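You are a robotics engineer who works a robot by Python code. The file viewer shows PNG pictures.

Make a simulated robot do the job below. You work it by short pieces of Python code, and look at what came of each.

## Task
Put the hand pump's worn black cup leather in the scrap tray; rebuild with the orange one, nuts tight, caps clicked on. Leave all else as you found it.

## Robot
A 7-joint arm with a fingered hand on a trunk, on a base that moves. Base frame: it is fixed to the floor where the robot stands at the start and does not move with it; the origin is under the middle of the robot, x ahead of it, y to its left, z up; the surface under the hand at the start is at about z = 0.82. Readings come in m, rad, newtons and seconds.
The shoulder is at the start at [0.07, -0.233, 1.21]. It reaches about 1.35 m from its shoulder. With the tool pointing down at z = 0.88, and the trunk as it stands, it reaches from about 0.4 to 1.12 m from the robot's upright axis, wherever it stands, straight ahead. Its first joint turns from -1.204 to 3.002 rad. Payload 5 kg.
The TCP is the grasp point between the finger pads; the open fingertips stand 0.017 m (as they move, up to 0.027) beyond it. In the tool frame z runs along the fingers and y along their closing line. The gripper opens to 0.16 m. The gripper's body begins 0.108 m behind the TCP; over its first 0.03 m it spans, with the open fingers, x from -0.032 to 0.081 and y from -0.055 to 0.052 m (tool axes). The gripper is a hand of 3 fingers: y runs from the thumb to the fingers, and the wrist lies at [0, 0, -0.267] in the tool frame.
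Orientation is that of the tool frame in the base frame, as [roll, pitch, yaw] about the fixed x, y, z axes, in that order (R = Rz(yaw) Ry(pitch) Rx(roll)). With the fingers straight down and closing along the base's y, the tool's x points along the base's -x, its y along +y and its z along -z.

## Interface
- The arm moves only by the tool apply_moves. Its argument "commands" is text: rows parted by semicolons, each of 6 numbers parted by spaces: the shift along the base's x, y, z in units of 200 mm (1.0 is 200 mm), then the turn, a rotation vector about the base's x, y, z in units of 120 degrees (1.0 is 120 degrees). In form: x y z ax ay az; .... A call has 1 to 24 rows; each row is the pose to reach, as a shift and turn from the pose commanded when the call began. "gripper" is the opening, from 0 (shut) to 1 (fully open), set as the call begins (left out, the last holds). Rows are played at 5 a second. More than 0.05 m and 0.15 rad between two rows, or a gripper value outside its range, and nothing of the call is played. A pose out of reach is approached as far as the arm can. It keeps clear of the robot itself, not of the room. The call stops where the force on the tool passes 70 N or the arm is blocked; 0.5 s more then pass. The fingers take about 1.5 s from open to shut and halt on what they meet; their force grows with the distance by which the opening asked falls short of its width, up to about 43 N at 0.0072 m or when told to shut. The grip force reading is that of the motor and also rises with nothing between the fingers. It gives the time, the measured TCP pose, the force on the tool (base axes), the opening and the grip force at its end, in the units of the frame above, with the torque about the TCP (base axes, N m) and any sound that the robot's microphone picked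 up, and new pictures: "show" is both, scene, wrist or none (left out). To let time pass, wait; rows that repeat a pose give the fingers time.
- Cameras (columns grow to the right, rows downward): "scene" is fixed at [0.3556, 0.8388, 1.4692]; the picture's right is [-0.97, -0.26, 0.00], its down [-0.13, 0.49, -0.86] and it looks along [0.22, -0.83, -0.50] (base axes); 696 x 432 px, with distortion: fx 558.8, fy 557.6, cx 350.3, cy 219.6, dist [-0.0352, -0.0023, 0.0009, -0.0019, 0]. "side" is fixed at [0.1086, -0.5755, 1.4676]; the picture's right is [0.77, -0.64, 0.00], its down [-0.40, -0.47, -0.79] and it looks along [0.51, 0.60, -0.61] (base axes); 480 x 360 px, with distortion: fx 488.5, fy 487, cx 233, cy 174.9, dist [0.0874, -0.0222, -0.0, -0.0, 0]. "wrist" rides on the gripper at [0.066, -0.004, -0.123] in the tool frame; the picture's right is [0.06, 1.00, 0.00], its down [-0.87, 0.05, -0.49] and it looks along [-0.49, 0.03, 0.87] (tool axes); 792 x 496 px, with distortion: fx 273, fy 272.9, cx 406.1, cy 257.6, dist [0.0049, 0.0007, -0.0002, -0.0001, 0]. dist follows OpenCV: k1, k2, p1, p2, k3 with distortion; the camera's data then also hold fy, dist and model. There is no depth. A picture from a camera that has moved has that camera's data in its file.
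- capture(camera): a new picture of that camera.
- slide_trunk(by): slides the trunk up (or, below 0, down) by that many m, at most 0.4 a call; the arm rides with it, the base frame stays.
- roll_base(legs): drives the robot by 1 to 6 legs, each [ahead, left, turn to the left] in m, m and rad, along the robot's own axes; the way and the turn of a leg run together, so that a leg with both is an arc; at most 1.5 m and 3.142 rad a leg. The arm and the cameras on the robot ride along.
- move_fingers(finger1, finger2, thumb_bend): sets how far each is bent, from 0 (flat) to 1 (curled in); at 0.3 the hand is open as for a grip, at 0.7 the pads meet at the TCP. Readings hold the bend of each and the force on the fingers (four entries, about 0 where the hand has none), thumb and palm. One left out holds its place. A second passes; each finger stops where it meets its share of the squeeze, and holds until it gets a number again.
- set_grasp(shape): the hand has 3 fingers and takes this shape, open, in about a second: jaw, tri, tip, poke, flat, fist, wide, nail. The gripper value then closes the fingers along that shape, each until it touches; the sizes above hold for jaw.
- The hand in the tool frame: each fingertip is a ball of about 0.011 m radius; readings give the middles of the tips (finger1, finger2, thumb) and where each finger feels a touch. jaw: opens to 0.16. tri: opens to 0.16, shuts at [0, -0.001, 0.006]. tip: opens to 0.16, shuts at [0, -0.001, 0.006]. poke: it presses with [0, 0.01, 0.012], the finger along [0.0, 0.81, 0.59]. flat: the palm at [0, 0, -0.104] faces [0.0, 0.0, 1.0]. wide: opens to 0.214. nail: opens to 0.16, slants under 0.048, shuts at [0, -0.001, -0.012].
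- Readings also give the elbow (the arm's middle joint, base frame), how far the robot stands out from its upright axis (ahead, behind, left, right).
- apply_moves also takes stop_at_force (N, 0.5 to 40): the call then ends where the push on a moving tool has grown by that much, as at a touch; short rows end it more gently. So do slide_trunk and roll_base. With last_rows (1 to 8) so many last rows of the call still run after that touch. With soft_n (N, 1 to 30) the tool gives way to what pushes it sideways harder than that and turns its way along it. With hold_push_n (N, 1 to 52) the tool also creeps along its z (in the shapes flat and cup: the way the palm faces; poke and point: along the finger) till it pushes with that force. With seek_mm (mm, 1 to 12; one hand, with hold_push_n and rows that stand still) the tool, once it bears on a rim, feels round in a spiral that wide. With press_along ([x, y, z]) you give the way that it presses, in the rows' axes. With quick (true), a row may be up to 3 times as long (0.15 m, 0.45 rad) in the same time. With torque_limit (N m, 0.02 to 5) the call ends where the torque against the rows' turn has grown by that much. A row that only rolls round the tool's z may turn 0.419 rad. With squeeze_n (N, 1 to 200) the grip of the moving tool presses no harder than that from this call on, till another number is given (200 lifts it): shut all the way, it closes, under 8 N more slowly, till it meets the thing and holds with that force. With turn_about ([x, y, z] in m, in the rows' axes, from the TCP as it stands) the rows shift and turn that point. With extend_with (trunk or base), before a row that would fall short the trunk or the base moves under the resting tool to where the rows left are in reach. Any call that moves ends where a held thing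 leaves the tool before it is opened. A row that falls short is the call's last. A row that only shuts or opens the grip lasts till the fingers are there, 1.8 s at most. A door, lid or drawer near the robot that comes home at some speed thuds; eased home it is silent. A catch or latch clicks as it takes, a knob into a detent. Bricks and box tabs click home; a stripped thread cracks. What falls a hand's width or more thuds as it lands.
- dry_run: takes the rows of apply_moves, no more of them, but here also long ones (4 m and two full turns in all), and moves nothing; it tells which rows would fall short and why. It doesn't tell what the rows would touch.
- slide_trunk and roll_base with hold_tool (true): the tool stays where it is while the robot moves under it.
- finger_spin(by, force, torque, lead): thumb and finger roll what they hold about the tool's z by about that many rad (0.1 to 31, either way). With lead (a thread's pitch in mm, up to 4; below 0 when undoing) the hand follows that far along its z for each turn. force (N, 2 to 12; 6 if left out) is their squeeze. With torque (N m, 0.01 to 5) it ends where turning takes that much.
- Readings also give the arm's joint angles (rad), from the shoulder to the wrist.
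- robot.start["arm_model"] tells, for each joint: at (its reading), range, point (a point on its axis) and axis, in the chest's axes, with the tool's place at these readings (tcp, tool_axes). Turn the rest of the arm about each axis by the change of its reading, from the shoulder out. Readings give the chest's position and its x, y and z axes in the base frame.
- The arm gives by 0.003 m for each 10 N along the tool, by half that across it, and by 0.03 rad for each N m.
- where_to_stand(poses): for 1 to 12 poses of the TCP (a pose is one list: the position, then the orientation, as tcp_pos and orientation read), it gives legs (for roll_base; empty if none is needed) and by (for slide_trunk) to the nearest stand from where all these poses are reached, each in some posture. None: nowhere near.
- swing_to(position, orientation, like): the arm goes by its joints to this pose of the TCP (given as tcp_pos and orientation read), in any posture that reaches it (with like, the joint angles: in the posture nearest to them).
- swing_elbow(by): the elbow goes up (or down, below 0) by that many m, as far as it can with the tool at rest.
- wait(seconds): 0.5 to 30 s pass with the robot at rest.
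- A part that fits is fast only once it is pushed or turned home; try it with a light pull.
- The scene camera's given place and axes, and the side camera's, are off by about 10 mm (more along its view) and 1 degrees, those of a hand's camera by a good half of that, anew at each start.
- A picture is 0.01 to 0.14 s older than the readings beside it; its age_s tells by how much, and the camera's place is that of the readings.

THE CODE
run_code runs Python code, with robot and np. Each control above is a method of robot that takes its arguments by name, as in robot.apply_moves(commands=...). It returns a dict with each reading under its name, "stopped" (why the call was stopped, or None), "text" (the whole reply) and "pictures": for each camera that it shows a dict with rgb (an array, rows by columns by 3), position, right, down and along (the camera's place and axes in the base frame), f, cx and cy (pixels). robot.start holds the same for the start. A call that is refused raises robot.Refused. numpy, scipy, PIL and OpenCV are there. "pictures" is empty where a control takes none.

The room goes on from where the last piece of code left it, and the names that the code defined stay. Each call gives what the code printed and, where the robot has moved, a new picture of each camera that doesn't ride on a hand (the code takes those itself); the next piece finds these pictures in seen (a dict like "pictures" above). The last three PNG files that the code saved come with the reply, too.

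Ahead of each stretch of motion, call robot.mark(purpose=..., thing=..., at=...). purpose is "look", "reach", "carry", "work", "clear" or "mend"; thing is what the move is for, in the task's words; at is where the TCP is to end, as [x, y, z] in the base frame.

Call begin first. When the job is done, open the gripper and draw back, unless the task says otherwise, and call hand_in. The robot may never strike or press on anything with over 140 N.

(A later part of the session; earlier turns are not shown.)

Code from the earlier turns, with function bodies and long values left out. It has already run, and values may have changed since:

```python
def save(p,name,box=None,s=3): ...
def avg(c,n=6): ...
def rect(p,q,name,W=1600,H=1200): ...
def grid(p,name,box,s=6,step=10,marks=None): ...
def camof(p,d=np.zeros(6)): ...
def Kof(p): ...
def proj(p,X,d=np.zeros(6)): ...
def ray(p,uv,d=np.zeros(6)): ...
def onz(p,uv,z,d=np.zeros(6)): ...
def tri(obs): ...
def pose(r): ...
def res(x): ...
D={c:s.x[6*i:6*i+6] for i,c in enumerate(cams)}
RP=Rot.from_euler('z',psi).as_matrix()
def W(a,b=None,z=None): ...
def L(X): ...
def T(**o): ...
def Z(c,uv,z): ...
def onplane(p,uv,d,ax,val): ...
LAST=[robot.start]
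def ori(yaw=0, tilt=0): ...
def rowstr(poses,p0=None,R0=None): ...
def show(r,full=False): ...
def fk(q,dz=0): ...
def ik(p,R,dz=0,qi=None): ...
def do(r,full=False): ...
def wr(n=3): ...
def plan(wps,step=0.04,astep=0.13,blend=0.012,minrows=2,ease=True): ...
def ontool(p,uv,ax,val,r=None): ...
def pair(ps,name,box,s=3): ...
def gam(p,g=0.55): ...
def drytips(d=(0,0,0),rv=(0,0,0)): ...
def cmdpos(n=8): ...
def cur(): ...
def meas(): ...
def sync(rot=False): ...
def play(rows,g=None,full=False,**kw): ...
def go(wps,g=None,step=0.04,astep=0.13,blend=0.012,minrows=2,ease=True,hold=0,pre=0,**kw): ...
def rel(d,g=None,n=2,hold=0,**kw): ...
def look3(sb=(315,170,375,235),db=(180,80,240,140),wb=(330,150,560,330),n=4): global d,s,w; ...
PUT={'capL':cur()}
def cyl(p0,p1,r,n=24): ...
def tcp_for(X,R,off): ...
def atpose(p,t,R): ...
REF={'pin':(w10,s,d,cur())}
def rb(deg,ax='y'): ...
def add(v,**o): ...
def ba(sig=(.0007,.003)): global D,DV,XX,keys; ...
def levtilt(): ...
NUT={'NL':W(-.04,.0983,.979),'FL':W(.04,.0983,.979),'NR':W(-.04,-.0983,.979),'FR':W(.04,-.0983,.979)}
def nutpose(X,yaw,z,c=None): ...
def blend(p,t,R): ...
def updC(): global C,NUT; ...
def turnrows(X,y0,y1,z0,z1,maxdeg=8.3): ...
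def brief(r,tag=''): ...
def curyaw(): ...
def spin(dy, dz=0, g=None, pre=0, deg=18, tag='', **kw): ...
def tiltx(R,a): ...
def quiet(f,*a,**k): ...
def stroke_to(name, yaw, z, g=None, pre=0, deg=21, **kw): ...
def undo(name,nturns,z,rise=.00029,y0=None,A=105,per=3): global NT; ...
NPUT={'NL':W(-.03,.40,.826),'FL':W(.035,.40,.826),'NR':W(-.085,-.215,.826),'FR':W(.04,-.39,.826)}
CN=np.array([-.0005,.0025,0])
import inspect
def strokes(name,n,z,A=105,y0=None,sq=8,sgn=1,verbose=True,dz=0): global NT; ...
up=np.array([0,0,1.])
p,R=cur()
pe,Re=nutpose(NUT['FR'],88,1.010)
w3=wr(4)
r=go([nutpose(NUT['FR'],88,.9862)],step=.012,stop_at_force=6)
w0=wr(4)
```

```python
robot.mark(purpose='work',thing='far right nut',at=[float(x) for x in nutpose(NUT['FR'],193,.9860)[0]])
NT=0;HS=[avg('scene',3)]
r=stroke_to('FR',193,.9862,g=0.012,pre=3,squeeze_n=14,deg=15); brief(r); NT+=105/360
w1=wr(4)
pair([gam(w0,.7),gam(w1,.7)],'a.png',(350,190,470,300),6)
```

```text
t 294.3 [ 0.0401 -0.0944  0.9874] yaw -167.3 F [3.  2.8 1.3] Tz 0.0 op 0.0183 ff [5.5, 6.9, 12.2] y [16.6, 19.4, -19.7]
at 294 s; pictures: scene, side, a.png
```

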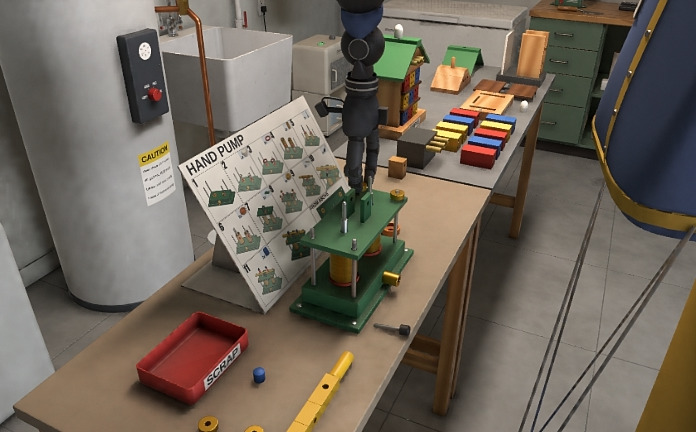

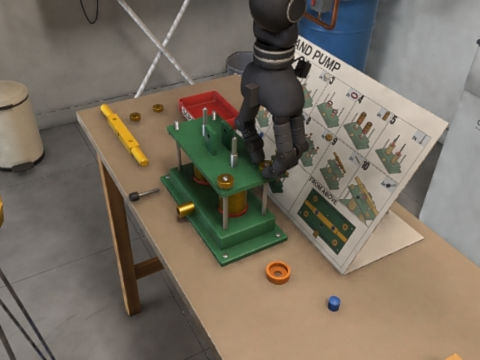

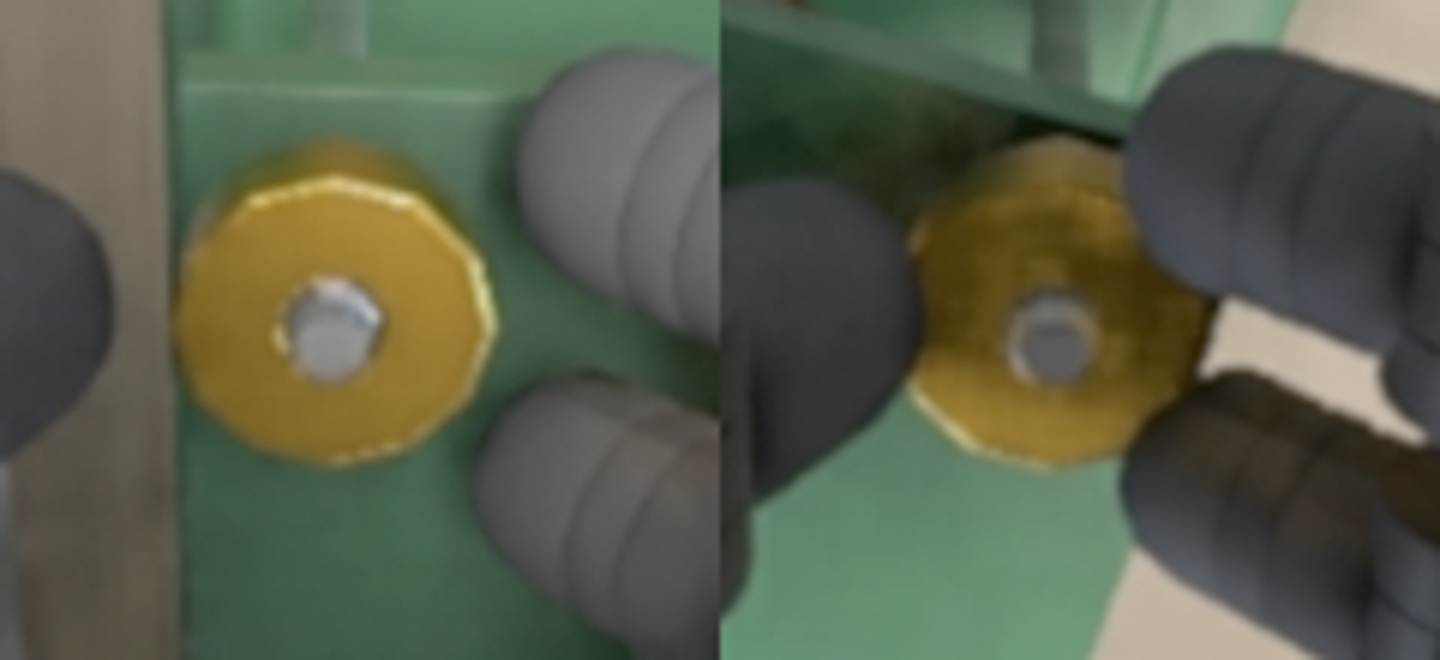

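```python
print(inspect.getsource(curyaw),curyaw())
assert abs(curyaw()-193)<1
CN[1]=.0031
NUT['FR']=NUT['FR']+RP@np.array([.0002,0,0])
ok=strokes('FR',10,.9861)
print(ok)
w1=wr(4);grid(gam(w1,.7),'a.png',(330,170,500,310),5)
```

```text
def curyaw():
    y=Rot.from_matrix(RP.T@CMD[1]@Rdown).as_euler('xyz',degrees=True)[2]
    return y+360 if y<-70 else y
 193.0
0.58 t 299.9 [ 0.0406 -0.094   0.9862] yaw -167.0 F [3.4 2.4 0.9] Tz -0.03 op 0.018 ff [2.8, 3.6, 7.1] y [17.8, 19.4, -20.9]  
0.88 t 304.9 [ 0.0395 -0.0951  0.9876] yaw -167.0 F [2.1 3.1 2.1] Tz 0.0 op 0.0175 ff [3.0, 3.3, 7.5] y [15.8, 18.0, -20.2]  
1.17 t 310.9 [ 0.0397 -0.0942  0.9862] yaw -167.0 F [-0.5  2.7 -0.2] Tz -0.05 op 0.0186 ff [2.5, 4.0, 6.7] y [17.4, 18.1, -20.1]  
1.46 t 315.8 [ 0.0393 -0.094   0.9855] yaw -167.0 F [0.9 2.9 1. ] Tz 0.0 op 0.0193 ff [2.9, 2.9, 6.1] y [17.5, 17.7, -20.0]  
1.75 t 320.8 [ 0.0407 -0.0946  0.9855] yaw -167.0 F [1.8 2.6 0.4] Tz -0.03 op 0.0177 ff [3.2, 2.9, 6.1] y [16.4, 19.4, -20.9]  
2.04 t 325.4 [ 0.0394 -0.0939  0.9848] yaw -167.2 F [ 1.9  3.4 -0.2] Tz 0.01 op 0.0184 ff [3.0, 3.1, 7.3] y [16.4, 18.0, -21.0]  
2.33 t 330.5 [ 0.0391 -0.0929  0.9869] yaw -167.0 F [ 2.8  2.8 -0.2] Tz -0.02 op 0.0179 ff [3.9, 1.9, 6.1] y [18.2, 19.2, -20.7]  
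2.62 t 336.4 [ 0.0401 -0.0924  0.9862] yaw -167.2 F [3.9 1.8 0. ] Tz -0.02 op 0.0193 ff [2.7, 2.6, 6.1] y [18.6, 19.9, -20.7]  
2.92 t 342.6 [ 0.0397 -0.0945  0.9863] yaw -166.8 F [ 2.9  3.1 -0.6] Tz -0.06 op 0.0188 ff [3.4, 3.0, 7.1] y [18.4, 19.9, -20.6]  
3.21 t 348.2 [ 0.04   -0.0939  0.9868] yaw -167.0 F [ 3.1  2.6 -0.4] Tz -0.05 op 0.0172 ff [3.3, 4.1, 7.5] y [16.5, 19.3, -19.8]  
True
at 348 s; pictures: scene, side, a.png
```

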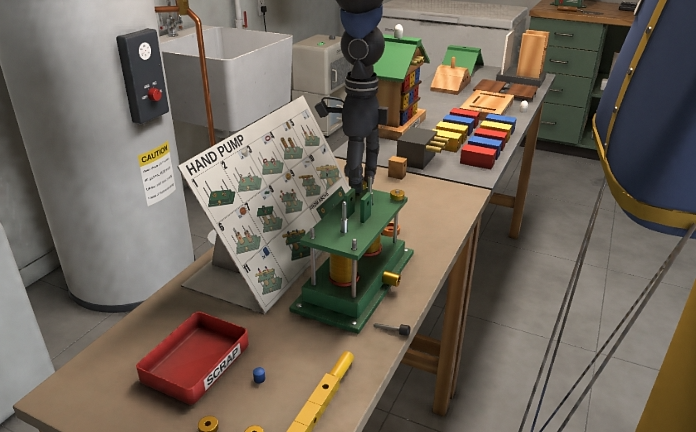

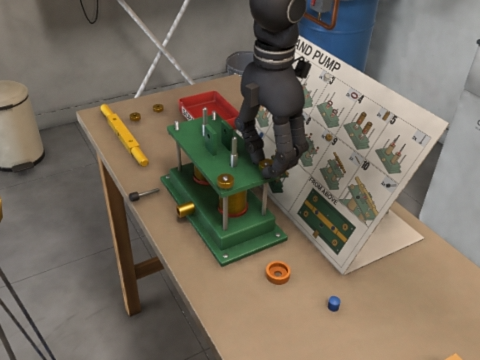

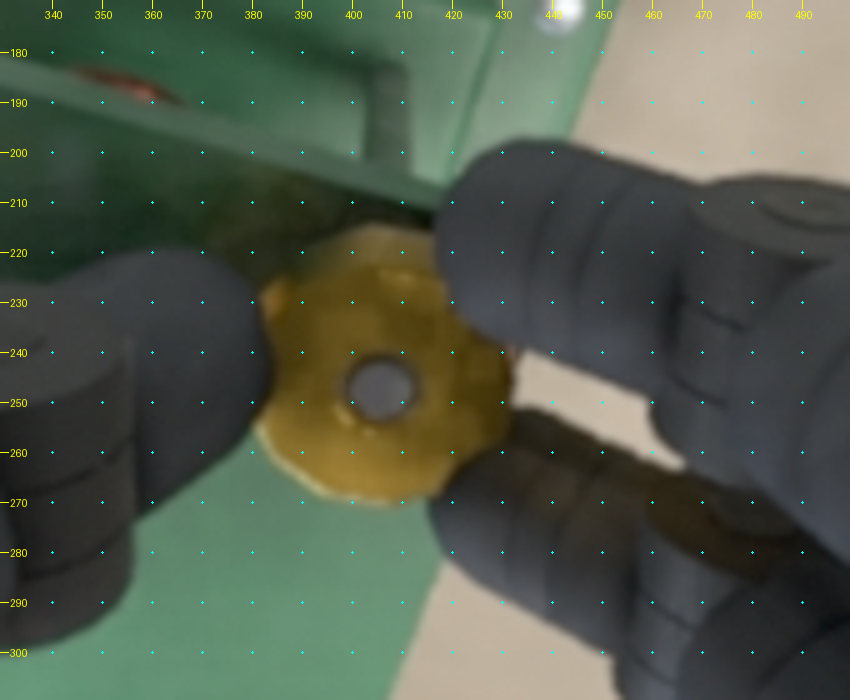

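```python
NUT['FR']=NUT['FR']+RP@np.array([.0006,.0006,0])
ok=strokes('FR',1,.9857,sq=6)
w1=wr(4)
if ok:
    robot.mark(purpose='carry',thing='far right nut',at=[float(x) for x in W(.04,-.39,.840)])
    F=np.array(LAST[0]['force'])@RP
    r=rel([.00025*F[0],.00025*F[1],.005],n=3,hold=1); brief(r)
w2=wr(4);pair([gam(w1,.7),gam(w2,.7)],'a.png',(350,190,470,300),6)
```

```text
3.50 t 353.2 [ 0.0384 -0.0934  0.9858] yaw -167.0 F [-0.9  1.2  0.6] Tz 0.0 op 0.0164 ff [2.6, 3.4, 6.0] y [18.7, 19.4, -19.6]  
t 354.2 L [ 0.039  -0.0943  0.9897] rpy [  -0.09    0.29 -167.3 ] F [-0.3 -0.2 -1.2] Tq [ 0.03  0.01 -0.01] open 0.0164 ff 6.1 stop None
    finger forces: [3.0, 3.6, 0.0, 0.0, 5.0, 0.1]
    fingertips: [[0.015, 0.0187, 0.0059], [-0.015, 0.0194, 0.0062], [0.0001, -0.0187, 0.005]]
    touch: [[0.0086, 0.0127, 0.0053], [-0.0095, 0.0127, 0.0061], [0.001, -0.0107, 0.0049]]
    joints allow a turn about the tool's z of: [4.538, -1.396]
 t 354.2 [ 0.039  -0.0943  0.9897] yaw -167.3 F [-0.3 -0.2 -1.2] Tz -0.01 op 0.0164 ff [3.0, 3.6, 5.0] y [18.7, 19.4, -18.7]
at 354 s; pictures: scene, side, a.png
```

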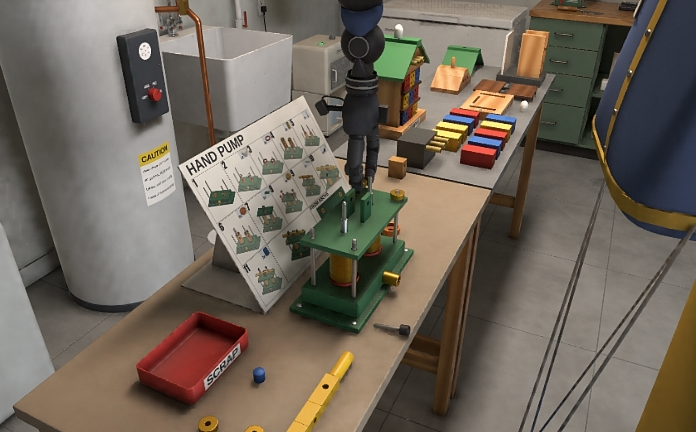

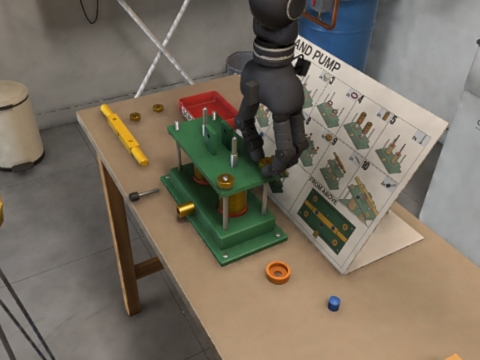

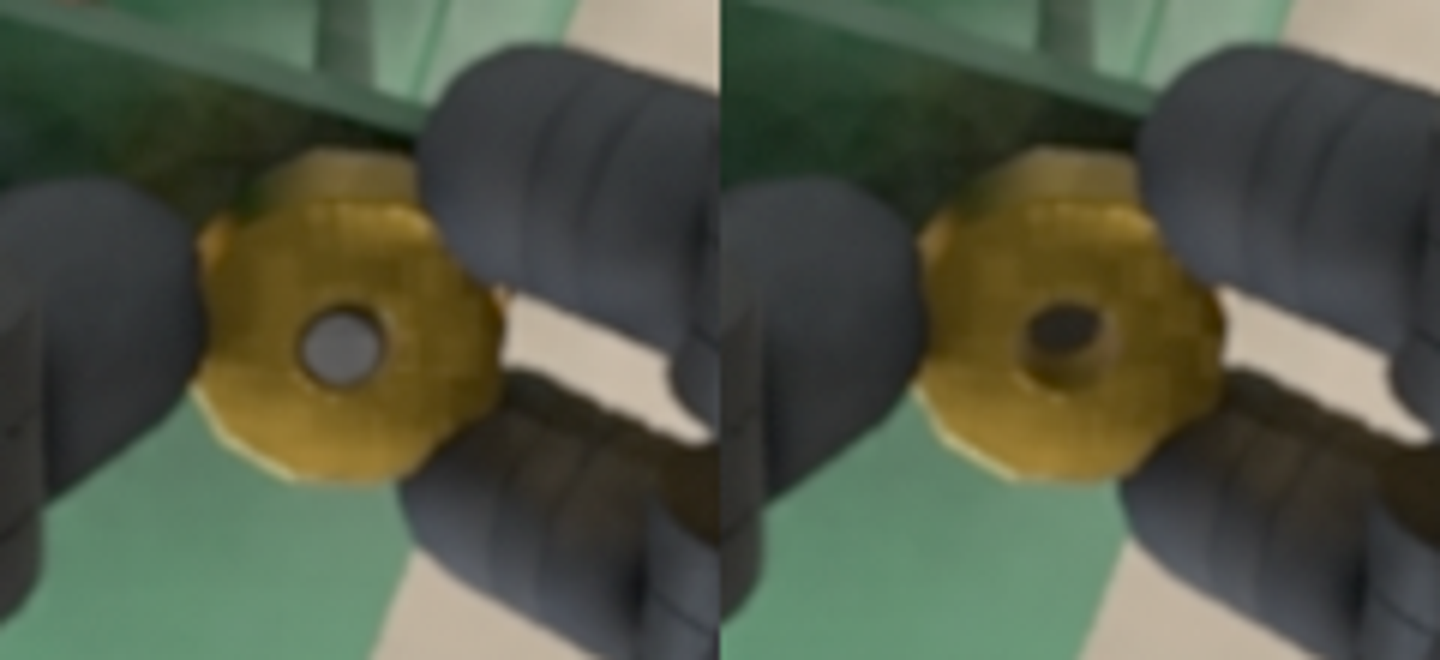

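```python
def putnut(name,via,yaw,X):
    p,R=cur()
    r=go([(p+up*.016,R)],step=.005,ease=False,stop_at_force=4); brief(r)
    wa=wr(3)
    if r['stopped'] or r['opening']<.013 or abs(r['force'][2])>2 or min(r['finger forces'][i] for i in (0,1,4))<.8:
        grid(gam(wa,.7),'a.png',(330,170,500,310),5);print('not carried');return False
    NPUT[name]=X
    pe,Re=nutpose(X,yaw,.8393)
    r=go(via+[(pe+up*.05,Re),(pe+up*.012,Re)],step=.028,blend=.02); brief(r)
    if not r['stopped'] and r['opening']>.012:
        r=go([(pe,Re)],step=.005,stop_at_force=3); brief(r)
    wb=wr(3);pair([gam(wa,.7),gam(wb,.7)],'a.png',(330,170,500,310),4)
    return True
X=W(.045,-.385,.826)
robot.mark(purpose='carry',thing='far right nut',at=[float(x) for x in nutpose(X,90,.8393)[0]])
putnut('FR',[(W(.04,-.17,1.006),ori(175))],90,X)
```

```text
t 355.6 L [ 0.0391 -0.0945  1.006 ] rpy [  -0.09    0.29 -167.19] F [ 0.8 -0.6 -0.2] Tq [-0.02  0.04  0.  ] open 0.0165 ff 6.1 stop None
    finger forces: [2.9, 4.1, 0.0, 0.1, 5.0, 0.1]
    fingertips: [[0.015, 0.0187, 0.0059], [-0.015, 0.0194, 0.0062], [0.0001, -0.0187, 0.005]]
    touch: [[0.008, 0.013, 0.0056], [-0.01, 0.0134, 0.0055], [0.0009, -0.01, 0.0055]]
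    joints allow a turn about the tool's z of: [4.538, -1.396]
 t 355.6 [ 0.0391 -0.0945  1.006 ] yaw -167.2 F [ 0.8 -0.6 -0.2] Tz 0.0 op 0.0165 ff [2.9, 4.1, 5.0] y [18.7, 19.4, -18.7]  
t 359.7 L [ 0.0464 -0.3851  0.8513] rpy [-0.09  0.69 89.68] F [ 0.6 -0.6 -1.1] Tq [-0.02  0.05 -0.01] open 0.0166 ff 6.2 stop None
    finger forces: [2.8, 3.8, 0.1, 0.0, 5.0, 0.0]
    fingertips: [[0.015, 0.0187, 0.0059], [-0.015, 0.0194, 0.0062], [0.0001, -0.0187, 0.005]]
    touch: [[0.0078, 0.0132, 0.0065], [-0.0102, 0.0121, 0.0066], [0.0005, -0.0104, 0.0048]]
    joints allow a turn about the tool's z of: [3.491, -2.618]
 t 359.7 [ 0.0464 -0.3851  0.8513] yaw 89.7 F [ 0.6 -0.6 -1.1] Tz -0.01 op 0.0166 ff [2.8, 3.8, 5.0] y [18.7, 19.4, -18.7]  
t 361.0 L [ 0.0468 -0.3863  0.8389] rpy [-0.09  0.63 89.68] F [-0.4  0.5 -0.6] Tq [ 0.02  0.01 -0.01] open 0.0166 ff 5.7 stop None
    finger forces: [2.8, 3.9, 0.0, 0.1, 5.1, 0.0]
    fingertips: [[0.015, 0.0187, 0.0059], [-0.015, 0.0194, 0.0062], [0.0001, -0.0187, 0.005]]
    touch: [[0.0076, 0.0129, 0.0059], [-0.0096, 0.0122, 0.0064], [0.0011, -0.0104, 0.0048]]
    joints allow a turn about the tool's z of: [3.491, -2.618]
 t 361.0 [ 0.0468 -0.3863  0.8389] yaw 89.7 F [-0.4  0.5 -0.6] Tz -0.01 op 0.0166 ff [2.8, 3.9, 5.1] y [18.7, 19.4, -18.7]
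at 361 s; pictures: scene, side, a.png
```

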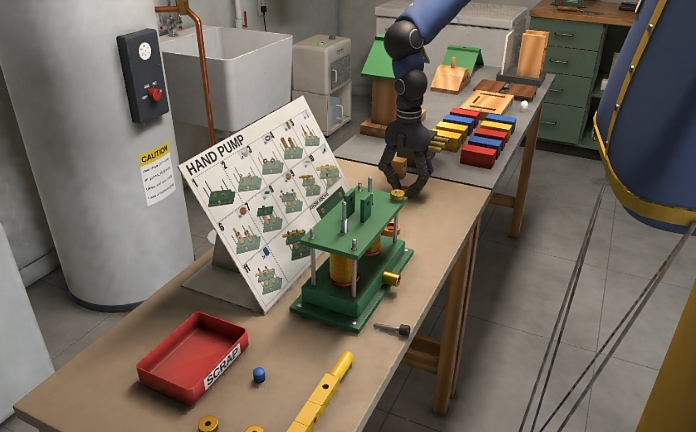

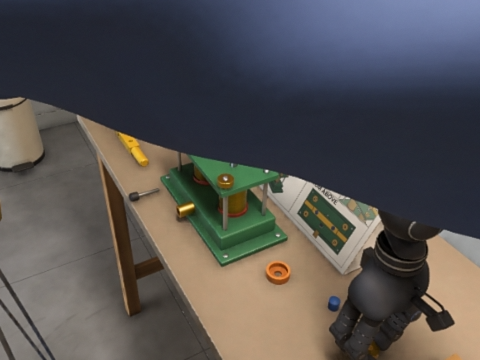

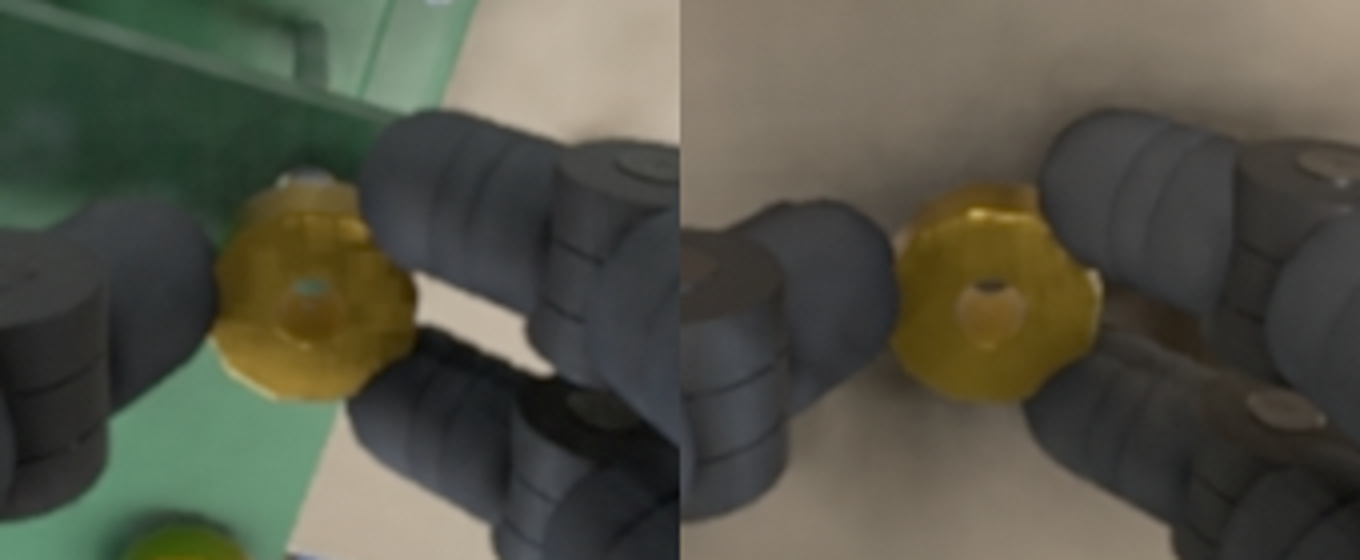

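```python
PUT['FR']=cur()
p,R=cur()
robot.mark(purpose='clear',thing='far right nut',at=[float(x) for x in p+up*.03])
r=go([(p+up*.03,R)],g=.032,pre=2,step=.02,ease=False); brief(r)
REF['FR']=(wr(4),LAST[0])
NUT['NR']=W(-.0395,-.0975,.979)
pe,Re=nutpose(NUT['NR'],2,1.010)
robot.mark(purpose='reach',thing='near right nut',at=[float(x) for x in nutpose(NUT['NR'],2,.9860)[0]])
r=go([(W(.03,-.35,.93),ori(75)),(W(-.035,-.18,1.035),ori(15)),(pe+up*.018,Re),(pe,Re)],step=.04,blend=.015); brief(r)
w3=wr(4)
grid(gam(w3,.7),'a.png',(300,130,530,330),4,marks=proj(w3,cyl(NUT['NR'],NUT['NR']-up*.0115,.0135),D['wrist']))
X=NPUT['FR']
grid(gam(REF['FR'][0],.7),'b.png',(300,130,530,330),4,marks=proj(REF['FR'][0],cyl(X+up*.0058,X-up*.0057,.0135),D['wrist']))
```

```text
t 363.1 L [ 0.0445 -0.3859  0.8696] rpy [-0.21  0.34 89.85] F [-0.2  0.7 -0.4] Tq [-0.03 -0.03 -0.01] open 0.0311 ff 0.2 stop None
    finger forces: [0.0, 0.1, 0.0, 0.0, 0.0, 0.0]
    fingertips: [[0.0155, 0.0269, 0.0069], [-0.0155, 0.0253, 0.006], [0.0011, -0.0275, 0.0052]]
    joints allow a turn about the tool's z of: [3.316, -2.618]
 t 363.1 [ 0.0445 -0.3859  0.8696] yaw 89.9 F [-0.2  0.7 -0.4] Tz -0.01 op 0.0311 ff [0.0, 0.1, 0.0] y [26.9, 25.3, -27.5]  
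t 366.5 L [-0.0418 -0.1015  1.0099] rpy [-0.26  0.63  1.95] F [ 0.6 -0.5 -0.1] Tq [-0.03  0.03  0.01] open 0.0311 ff 0.0 stop None
    finger forces: [0.1, 0.0, 0.0, 0.0, 0.0, 0.0]
    fingertips: [[0.0155, 0.0269, 0.0069], [-0.0155, 0.0253, 0.006], [0.0011, -0.0275, 0.0052]]
    joints allow a turn about the tool's z of: [1.047, -4.887]
 t 366.5 [-0.0418 -0.1015  1.0099] yaw 1.9 F [ 0.6 -0.5 -0.1] Tz 0.01 op 0.0311 ff [0.1, 0.0, 0.0] y [26.9, 25.3, -27.5]
at 366 s; pictures: scene, side, a.png, b.png
```

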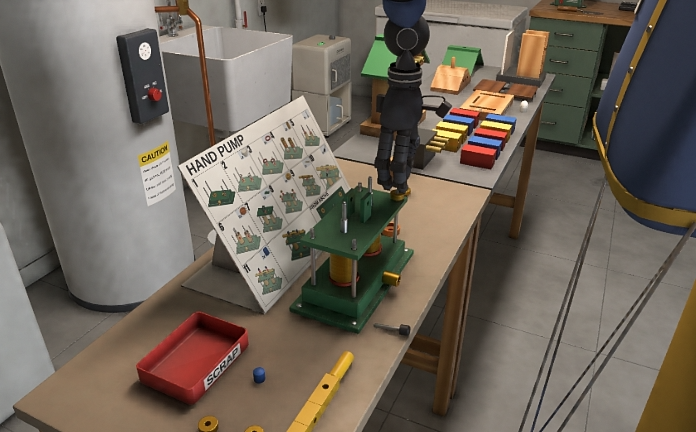

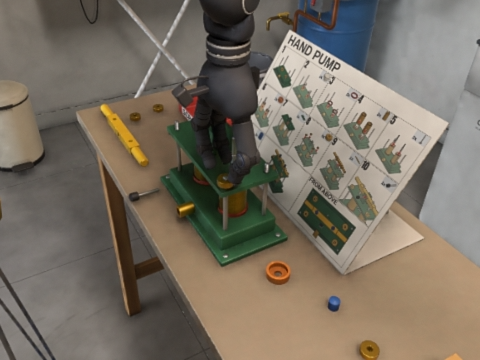

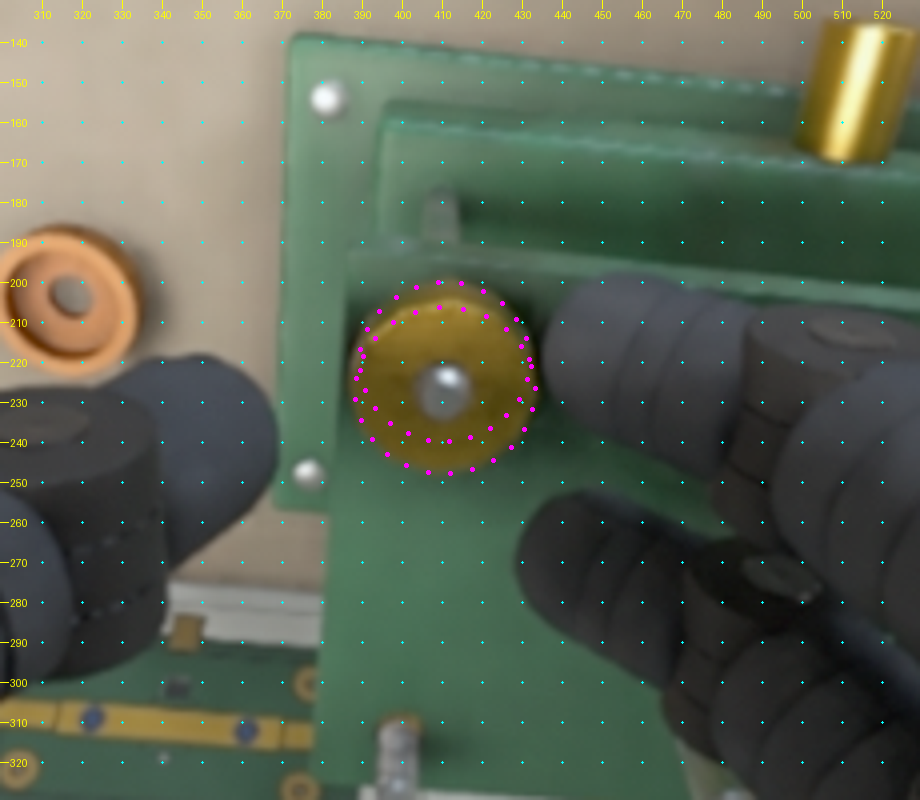

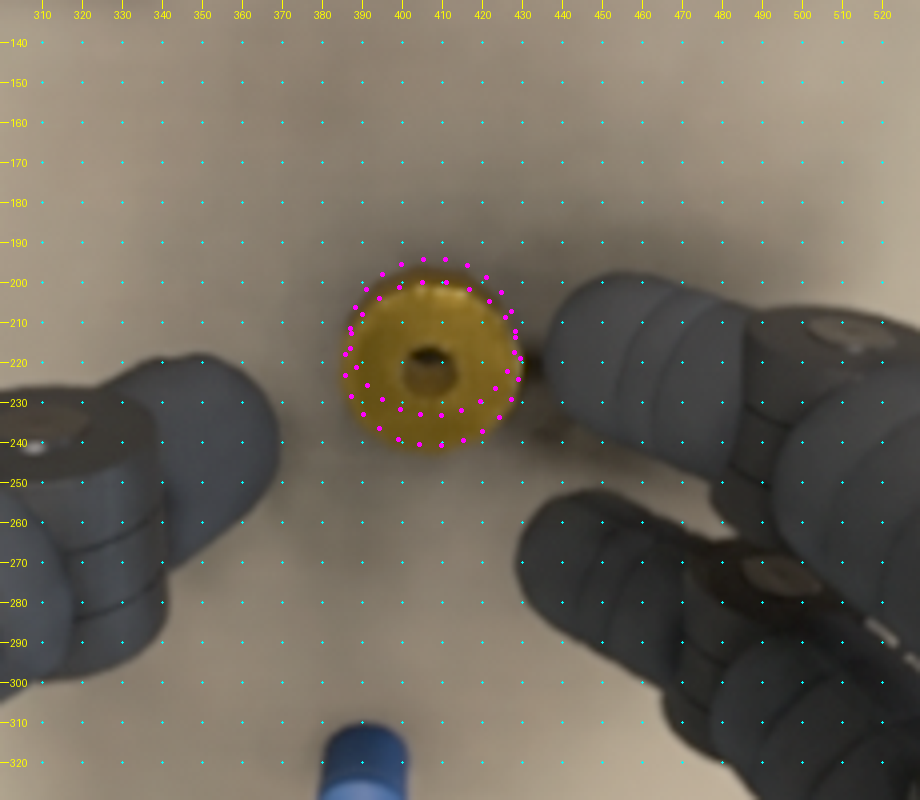

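```python
NUT['NR']=W(-.0395,-.0975,.979)
r=go([nutpose(NUT['NR'],2,.9862)],step=.012,stop_at_force=6); brief(r)
w0=wr(4)
if not r['stopped']:
    robot.mark(purpose='work',thing='near right nut',at=[float(x) for x in nutpose(NUT['NR'],107,.9860)[0]])
    NT=0;HS=[avg('scene',3)]
    r=stroke_to('NR',107,.9862,g=0.012,pre=3,squeeze_n=14,deg=15); brief(r); NT+=105/360
w1=wr(4)
pair([gam(w0,.7),gam(w1,.7)],'a.png',(350,190,470,300),6)
```

```text
t 367.9 L [-0.0417 -0.1011  0.9872] rpy [-0.26  0.52  1.95] F [-0.6  0.3  0.2] Tq [-0.02 -0.04  0.02] open 0.0311 ff 0.0 stop None
    finger forces: [0.0, 0.0, 0.1, 0.1, 0.1, 0.1]
    fingertips: [[0.0155, 0.0269, 0.0069], [-0.0155, 0.0253, 0.006], [0.0011, -0.0275, 0.0052]]
    joints allow a turn about the tool's z of: [1.047, -4.887]
 t 367.9 [-0.0417 -0.1011  0.9872] yaw 1.9 F [-0.6  0.3  0.2] Tz 0.02 op 0.0311 ff [0.0, 0.0, 0.1] y [26.9, 25.3, -27.5]  
 t 371.2 [-0.0367 -0.0971  0.9867] yaw 107.1 F [ 3.5 -0.3  0.9] Tz -0.01 op 0.0195 ff [3.9, 7.2, 12.2] y [16.8, 20.1, -19.1]
at 371 s; pictures: scene, side, a.png
```

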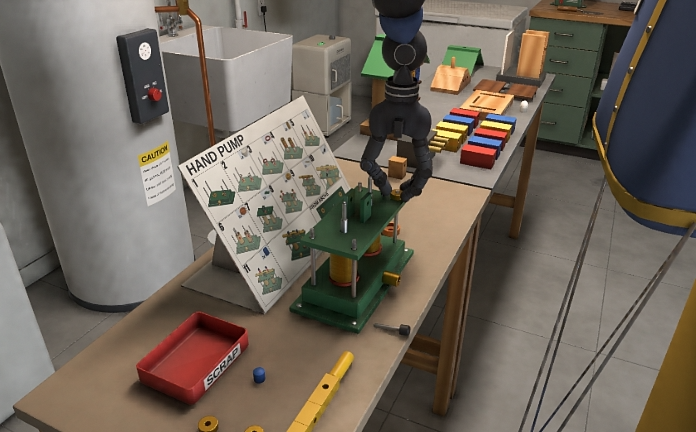

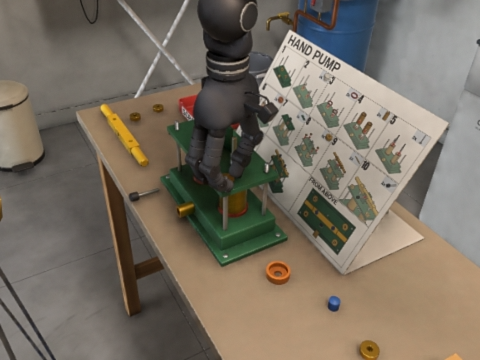

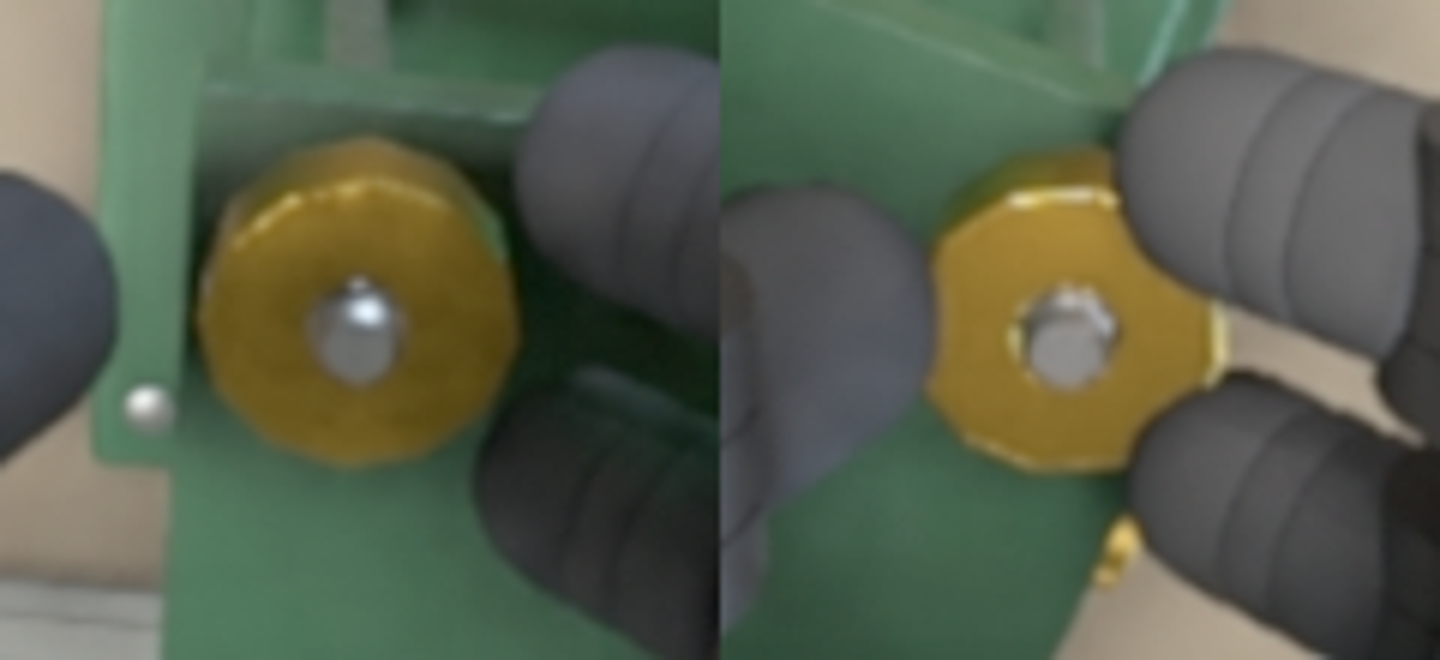

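```python
NUT['NR']=NUT['NR']+RP@np.array([.0004,0,0])
r=stroke_to('NR',2,.9861,g=0.029,pre=1); brief(r)
w0=wr(4);HS.append(avg('scene',3))
r=stroke_to('NR',107,.9861,g=0.012,pre=2,squeeze_n=10); brief(r); NT+=105/360
w2=wr(4)
pair([gam(w1,.7),gam(w0,.7),gam(w2,.7)],'a.png',(365,200,450,285),6)
```

```text
t 373.7 [-0.0402 -0.1     0.9864] yaw 1.4 F [ 0.1 -0.5 -0.2] Tz -0.01 op 0.0297 ff [0.1, 0.0, 0.0] y [24.9, 25.0, -25.5]  
 t 376.4 [-0.0361 -0.0973  0.9866] yaw 106.8 F [1.1 1.  1.6] Tz -0.04 op 0.0166 ff [3.8, 4.2, 8.6] y [17.3, 20.1, -19.8]
at 376 s; pictures: scene, side, a.png
```

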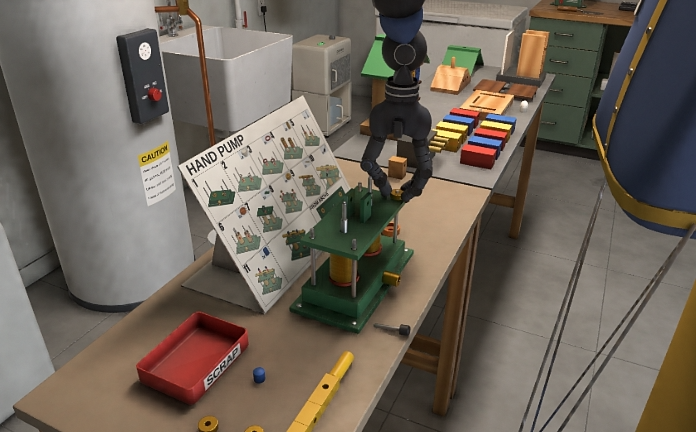

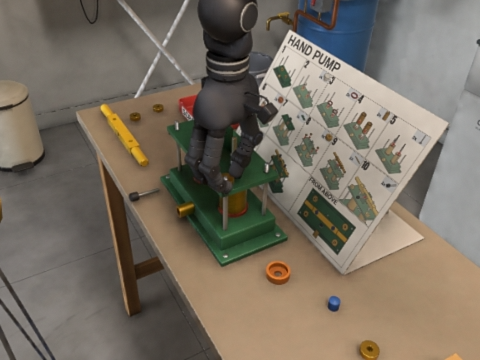

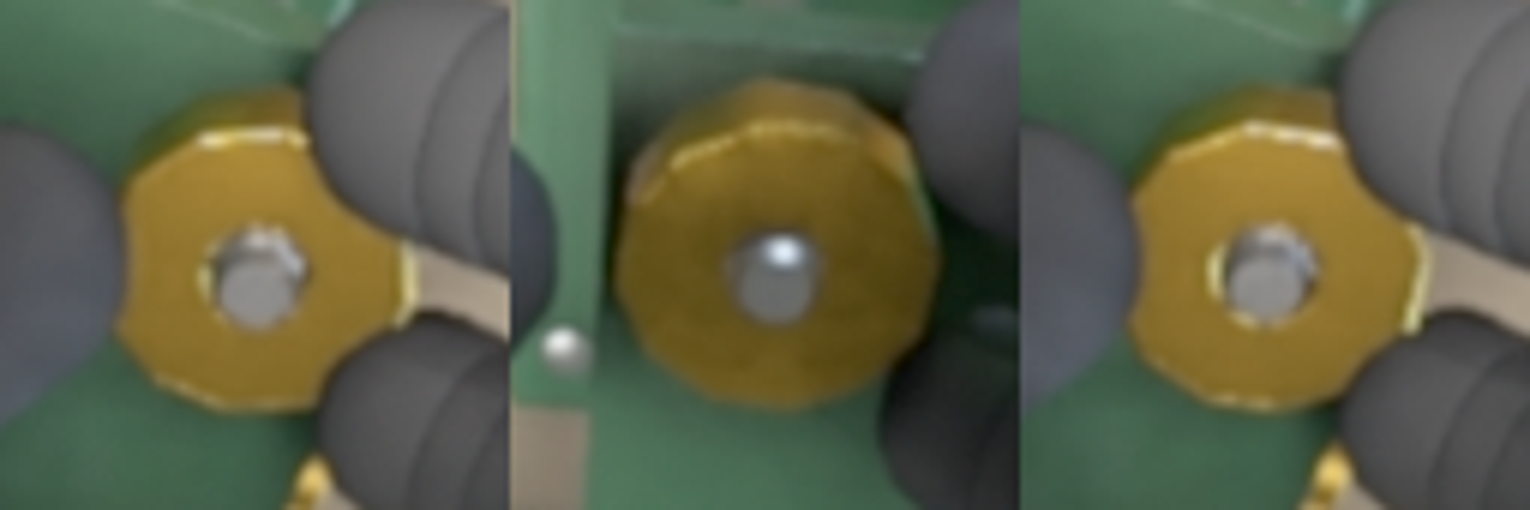

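```python
ok=strokes('NR',9,.9860)
if ok: ok=strokes('NR',1,.9857,sq=6)
w1=wr(4)
X=W(-.085,-.205,.826)
if ok:
    robot.mark(purpose='carry',thing='near right nut',at=[float(x) for x in nutpose(X,90,.8393)[0]])
    F=np.array(LAST[0]['force'])@RP
    r=rel([.00025*F[0],.00025*F[1],.005],n=3,hold=1); brief(r)
w2=wr(4);pair([gam(w1,.7),gam(w2,.7)],'a.png',(350,190,470,300),6)
```

```text
0.88 t 381.4 [-0.0371 -0.0964  0.985 ] yaw 107.2 F [0.5 2.3 0.7] Tz -0.03 op 0.0174 ff [2.0, 4.9, 6.6] y [18.1, 18.1, -19.9]  
1.17 t 386.6 [-0.0372 -0.0974  0.9855] yaw 107.0 F [0.8 1.8 0.5] Tz -0.04 op 0.0176 ff [2.0, 5.7, 6.6] y [17.9, 18.0, -20.4]  
1.46 t 391.7 [-0.0377 -0.0953  0.9869] yaw 106.7 F [1.8 3.9 0.3] Tz -0.01 op 0.0186 ff [2.1, 5.5, 7.2] y [19.2, 19.8, -18.6]  
1.75 t 397.5 [-0.0375 -0.0974  0.9865] yaw 107.2 F [1.  5.  0.1] Tz -0.02 op 0.0182 ff [1.4, 5.1, 6.9] y [19.6, 18.8, -19.4]  
2.04 t 403.4 [-0.0378 -0.097   0.9865] yaw 106.9 F [0.8 3.1 0.5] Tz -0.03 op 0.0172 ff [3.3, 5.1, 6.6] y [17.7, 18.7, -19.5]  
2.33 t 408.6 [-0.0386 -0.0964  0.9867] yaw 107.0 F [ 0.6  0.9 -0.2] Tz -0.04 op 0.0181 ff [3.1, 4.6, 5.8] y [18.5, 18.0, -20.1]  
2.62 t 413.8 [-0.038  -0.0967  0.9856] yaw 106.8 F [0.9 1.2 1.2] Tz -0.04 op 0.0192 ff [2.3, 4.0, 5.9] y [17.8, 18.0, -19.4]  
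2.92 t 418.8 [-0.0374 -0.0968  0.9864] yaw 107.2 F [1.  2.7 0.7] Tz -0.05 op 0.0168 ff [3.2, 5.4, 7.8] y [17.7, 19.9, -19.0]  
3.21 t 424.0 [-0.0376 -0.096   0.9858] yaw 107.2 F [ 0.3  3.9 -0.1] Tz -0.03 op 0.0193 ff [2.3, 5.0, 5.6] y [18.9, 18.9, -18.8]  
3.50 t 428.8 [-0.0374 -0.0955  0.9853] yaw 106.9 F [-0.3 -0.8  0.8] Tz 0.01 op 0.0177 ff [2.8, 2.7, 3.5] y [19.4, 18.2, -20.5]  
t 429.8 L [-0.0392 -0.0962  0.9917] rpy [  0.03   0.34 106.58] F [-0.5  0.2 -0.3] Tq [-0.02 -0.01  0.  ] open 0.0198 ff 4.2 stop None
    finger forces: [2.3, 1.7, 0.0, 0.0, 2.3, 0.0]
    fingertips: [[0.0162, 0.0194, 0.0061], [-0.0154, 0.019, 0.0047], [0.0003, -0.0205, 0.0046]]
    touch: [[0.009, 0.0125, 0.0064], [-0.0091, 0.0135, 0.0057], [0.0003, -0.01, 0.0047]]
    joints allow a turn about the tool's z of: [2.793, -2.967]
 t 429.8 [-0.0392 -0.0962  0.9917] yaw 106.6 F [-0.5  0.2 -0.3] Tz 0.0 op 0.0198 ff [2.3, 1.7, 2.3] y [19.4, 19.0, -20.5]
at 430 s; pictures: scene, side, a.png
```

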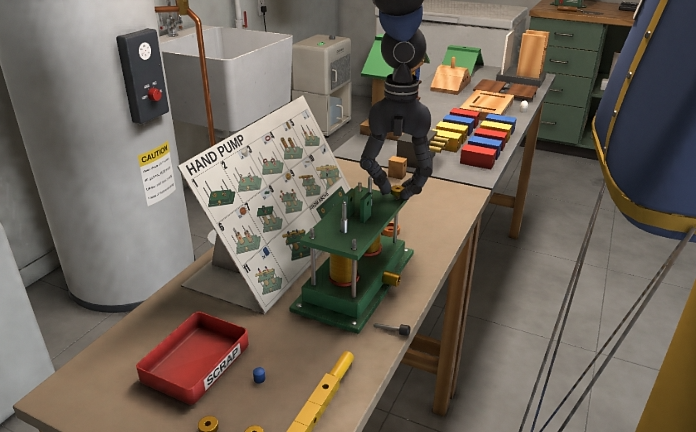

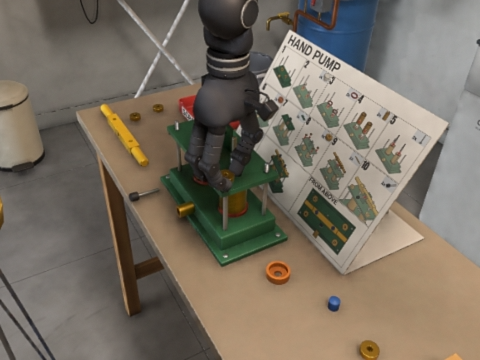

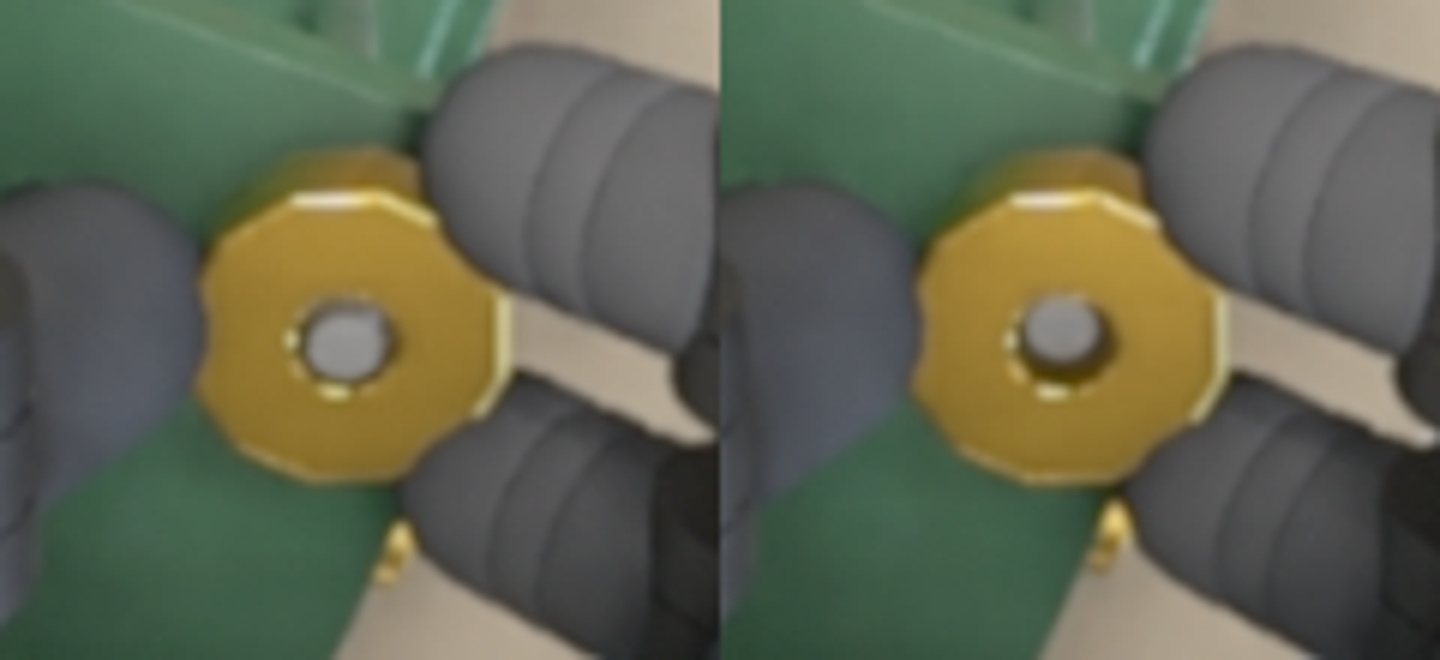

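```python
X=W(-.09,-.21,.826)
robot.mark(purpose='carry',thing='near right nut',at=[float(x) for x in nutpose(X,90,.8393)[0]])
putnut('NR',[(W(-.06,-.17,1.006),ori(102)),(W(-.087,-.208,.95),ori(92))],90,X)
```

```text
t 431.1 L [-0.0365 -0.0974  1.0073] rpy [  0.09   0.29 106.75] F [ 0.1 -0.2 -0.9] Tq [ 0.    0.   -0.02] open 0.0186 ff 5.9 stop None
    finger forces: [2.6, 2.1, 0.0, 0.0, 3.2, 0.0]
    fingertips: [[0.0162, 0.0194, 0.0061], [-0.0143, 0.0195, 0.0057], [0.0003, -0.0205, 0.0046]]
    touch: [[0.0093, 0.0127, 0.006], [-0.0086, 0.0126, 0.0071], [-0.0003, -0.0094, 0.0042]]
    joints allow a turn about the tool's z of: [2.793, -2.967]
 t 431.1 [-0.0365 -0.0974  1.0073] yaw 106.8 F [ 0.1 -0.2 -0.9] Tz -0.02 op 0.0186 ff [2.6, 2.1, 3.2] y [19.4, 19.5, -20.5]  
t 433.7 L [-0.0871 -0.2091  0.8493] rpy [-0.26  0.46 89.97] F [ 0.2  0.  -0.9] Tq [ 0.01 -0.01  0.02] open 0.0187 ff 4.2 stop None
    finger forces: [2.3, 2.1, 0.1, 0.1, 3.1, 0.0]
    fingertips: [[0.0162, 0.0194, 0.0061], [-0.0149, 0.0191, 0.0063], [0.0003, -0.0205, 0.0046]]
    touch: [[0.0093, 0.0118, 0.0066], [-0.0095, 0.0132, 0.0056], [-0.0004, -0.0091, 0.004]]
    joints allow a turn about the tool's z of: [2.793, -3.142]
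 t 433.7 [-0.0871 -0.2091  0.8493] yaw 90.0 F [ 0.2  0.  -0.9] Tz 0.02 op 0.0187 ff [2.3, 2.1, 3.1] y [19.4, 19.1, -20.5]  
t 434.7 L [-0.0874 -0.2108  0.8396] rpy [-0.26  0.46 89.97] F [ 0.   0.4 -0.5] Tq [0.01 0.02 0.02] open 0.0184 ff 4.1 stop None
    finger forces: [2.6, 1.9, 0.1, 0.1, 3.0, 0.0]
    fingertips: [[0.0162, 0.0194, 0.0061], [-0.0149, 0.0191, 0.0063], [0.0003, -0.0205, 0.0046]]
    touch: [[0.0087, 0.0123, 0.0067], [-0.0094, 0.0131, 0.0062], [-0.0005, -0.0101, 0.0046]]
    joints allow a turn about the tool's z of: [2.793, -3.142]
 t 434.7 [-0.0874 -0.2108  0.8396] yaw 90.0 F [ 0.   0.4 -0.5] Tz 0.02 op 0.0184 ff [2.6, 1.9, 3.0] y [19.4, 19.1, -20.5]
at 435 s; pictures: scene, side, a.png
```

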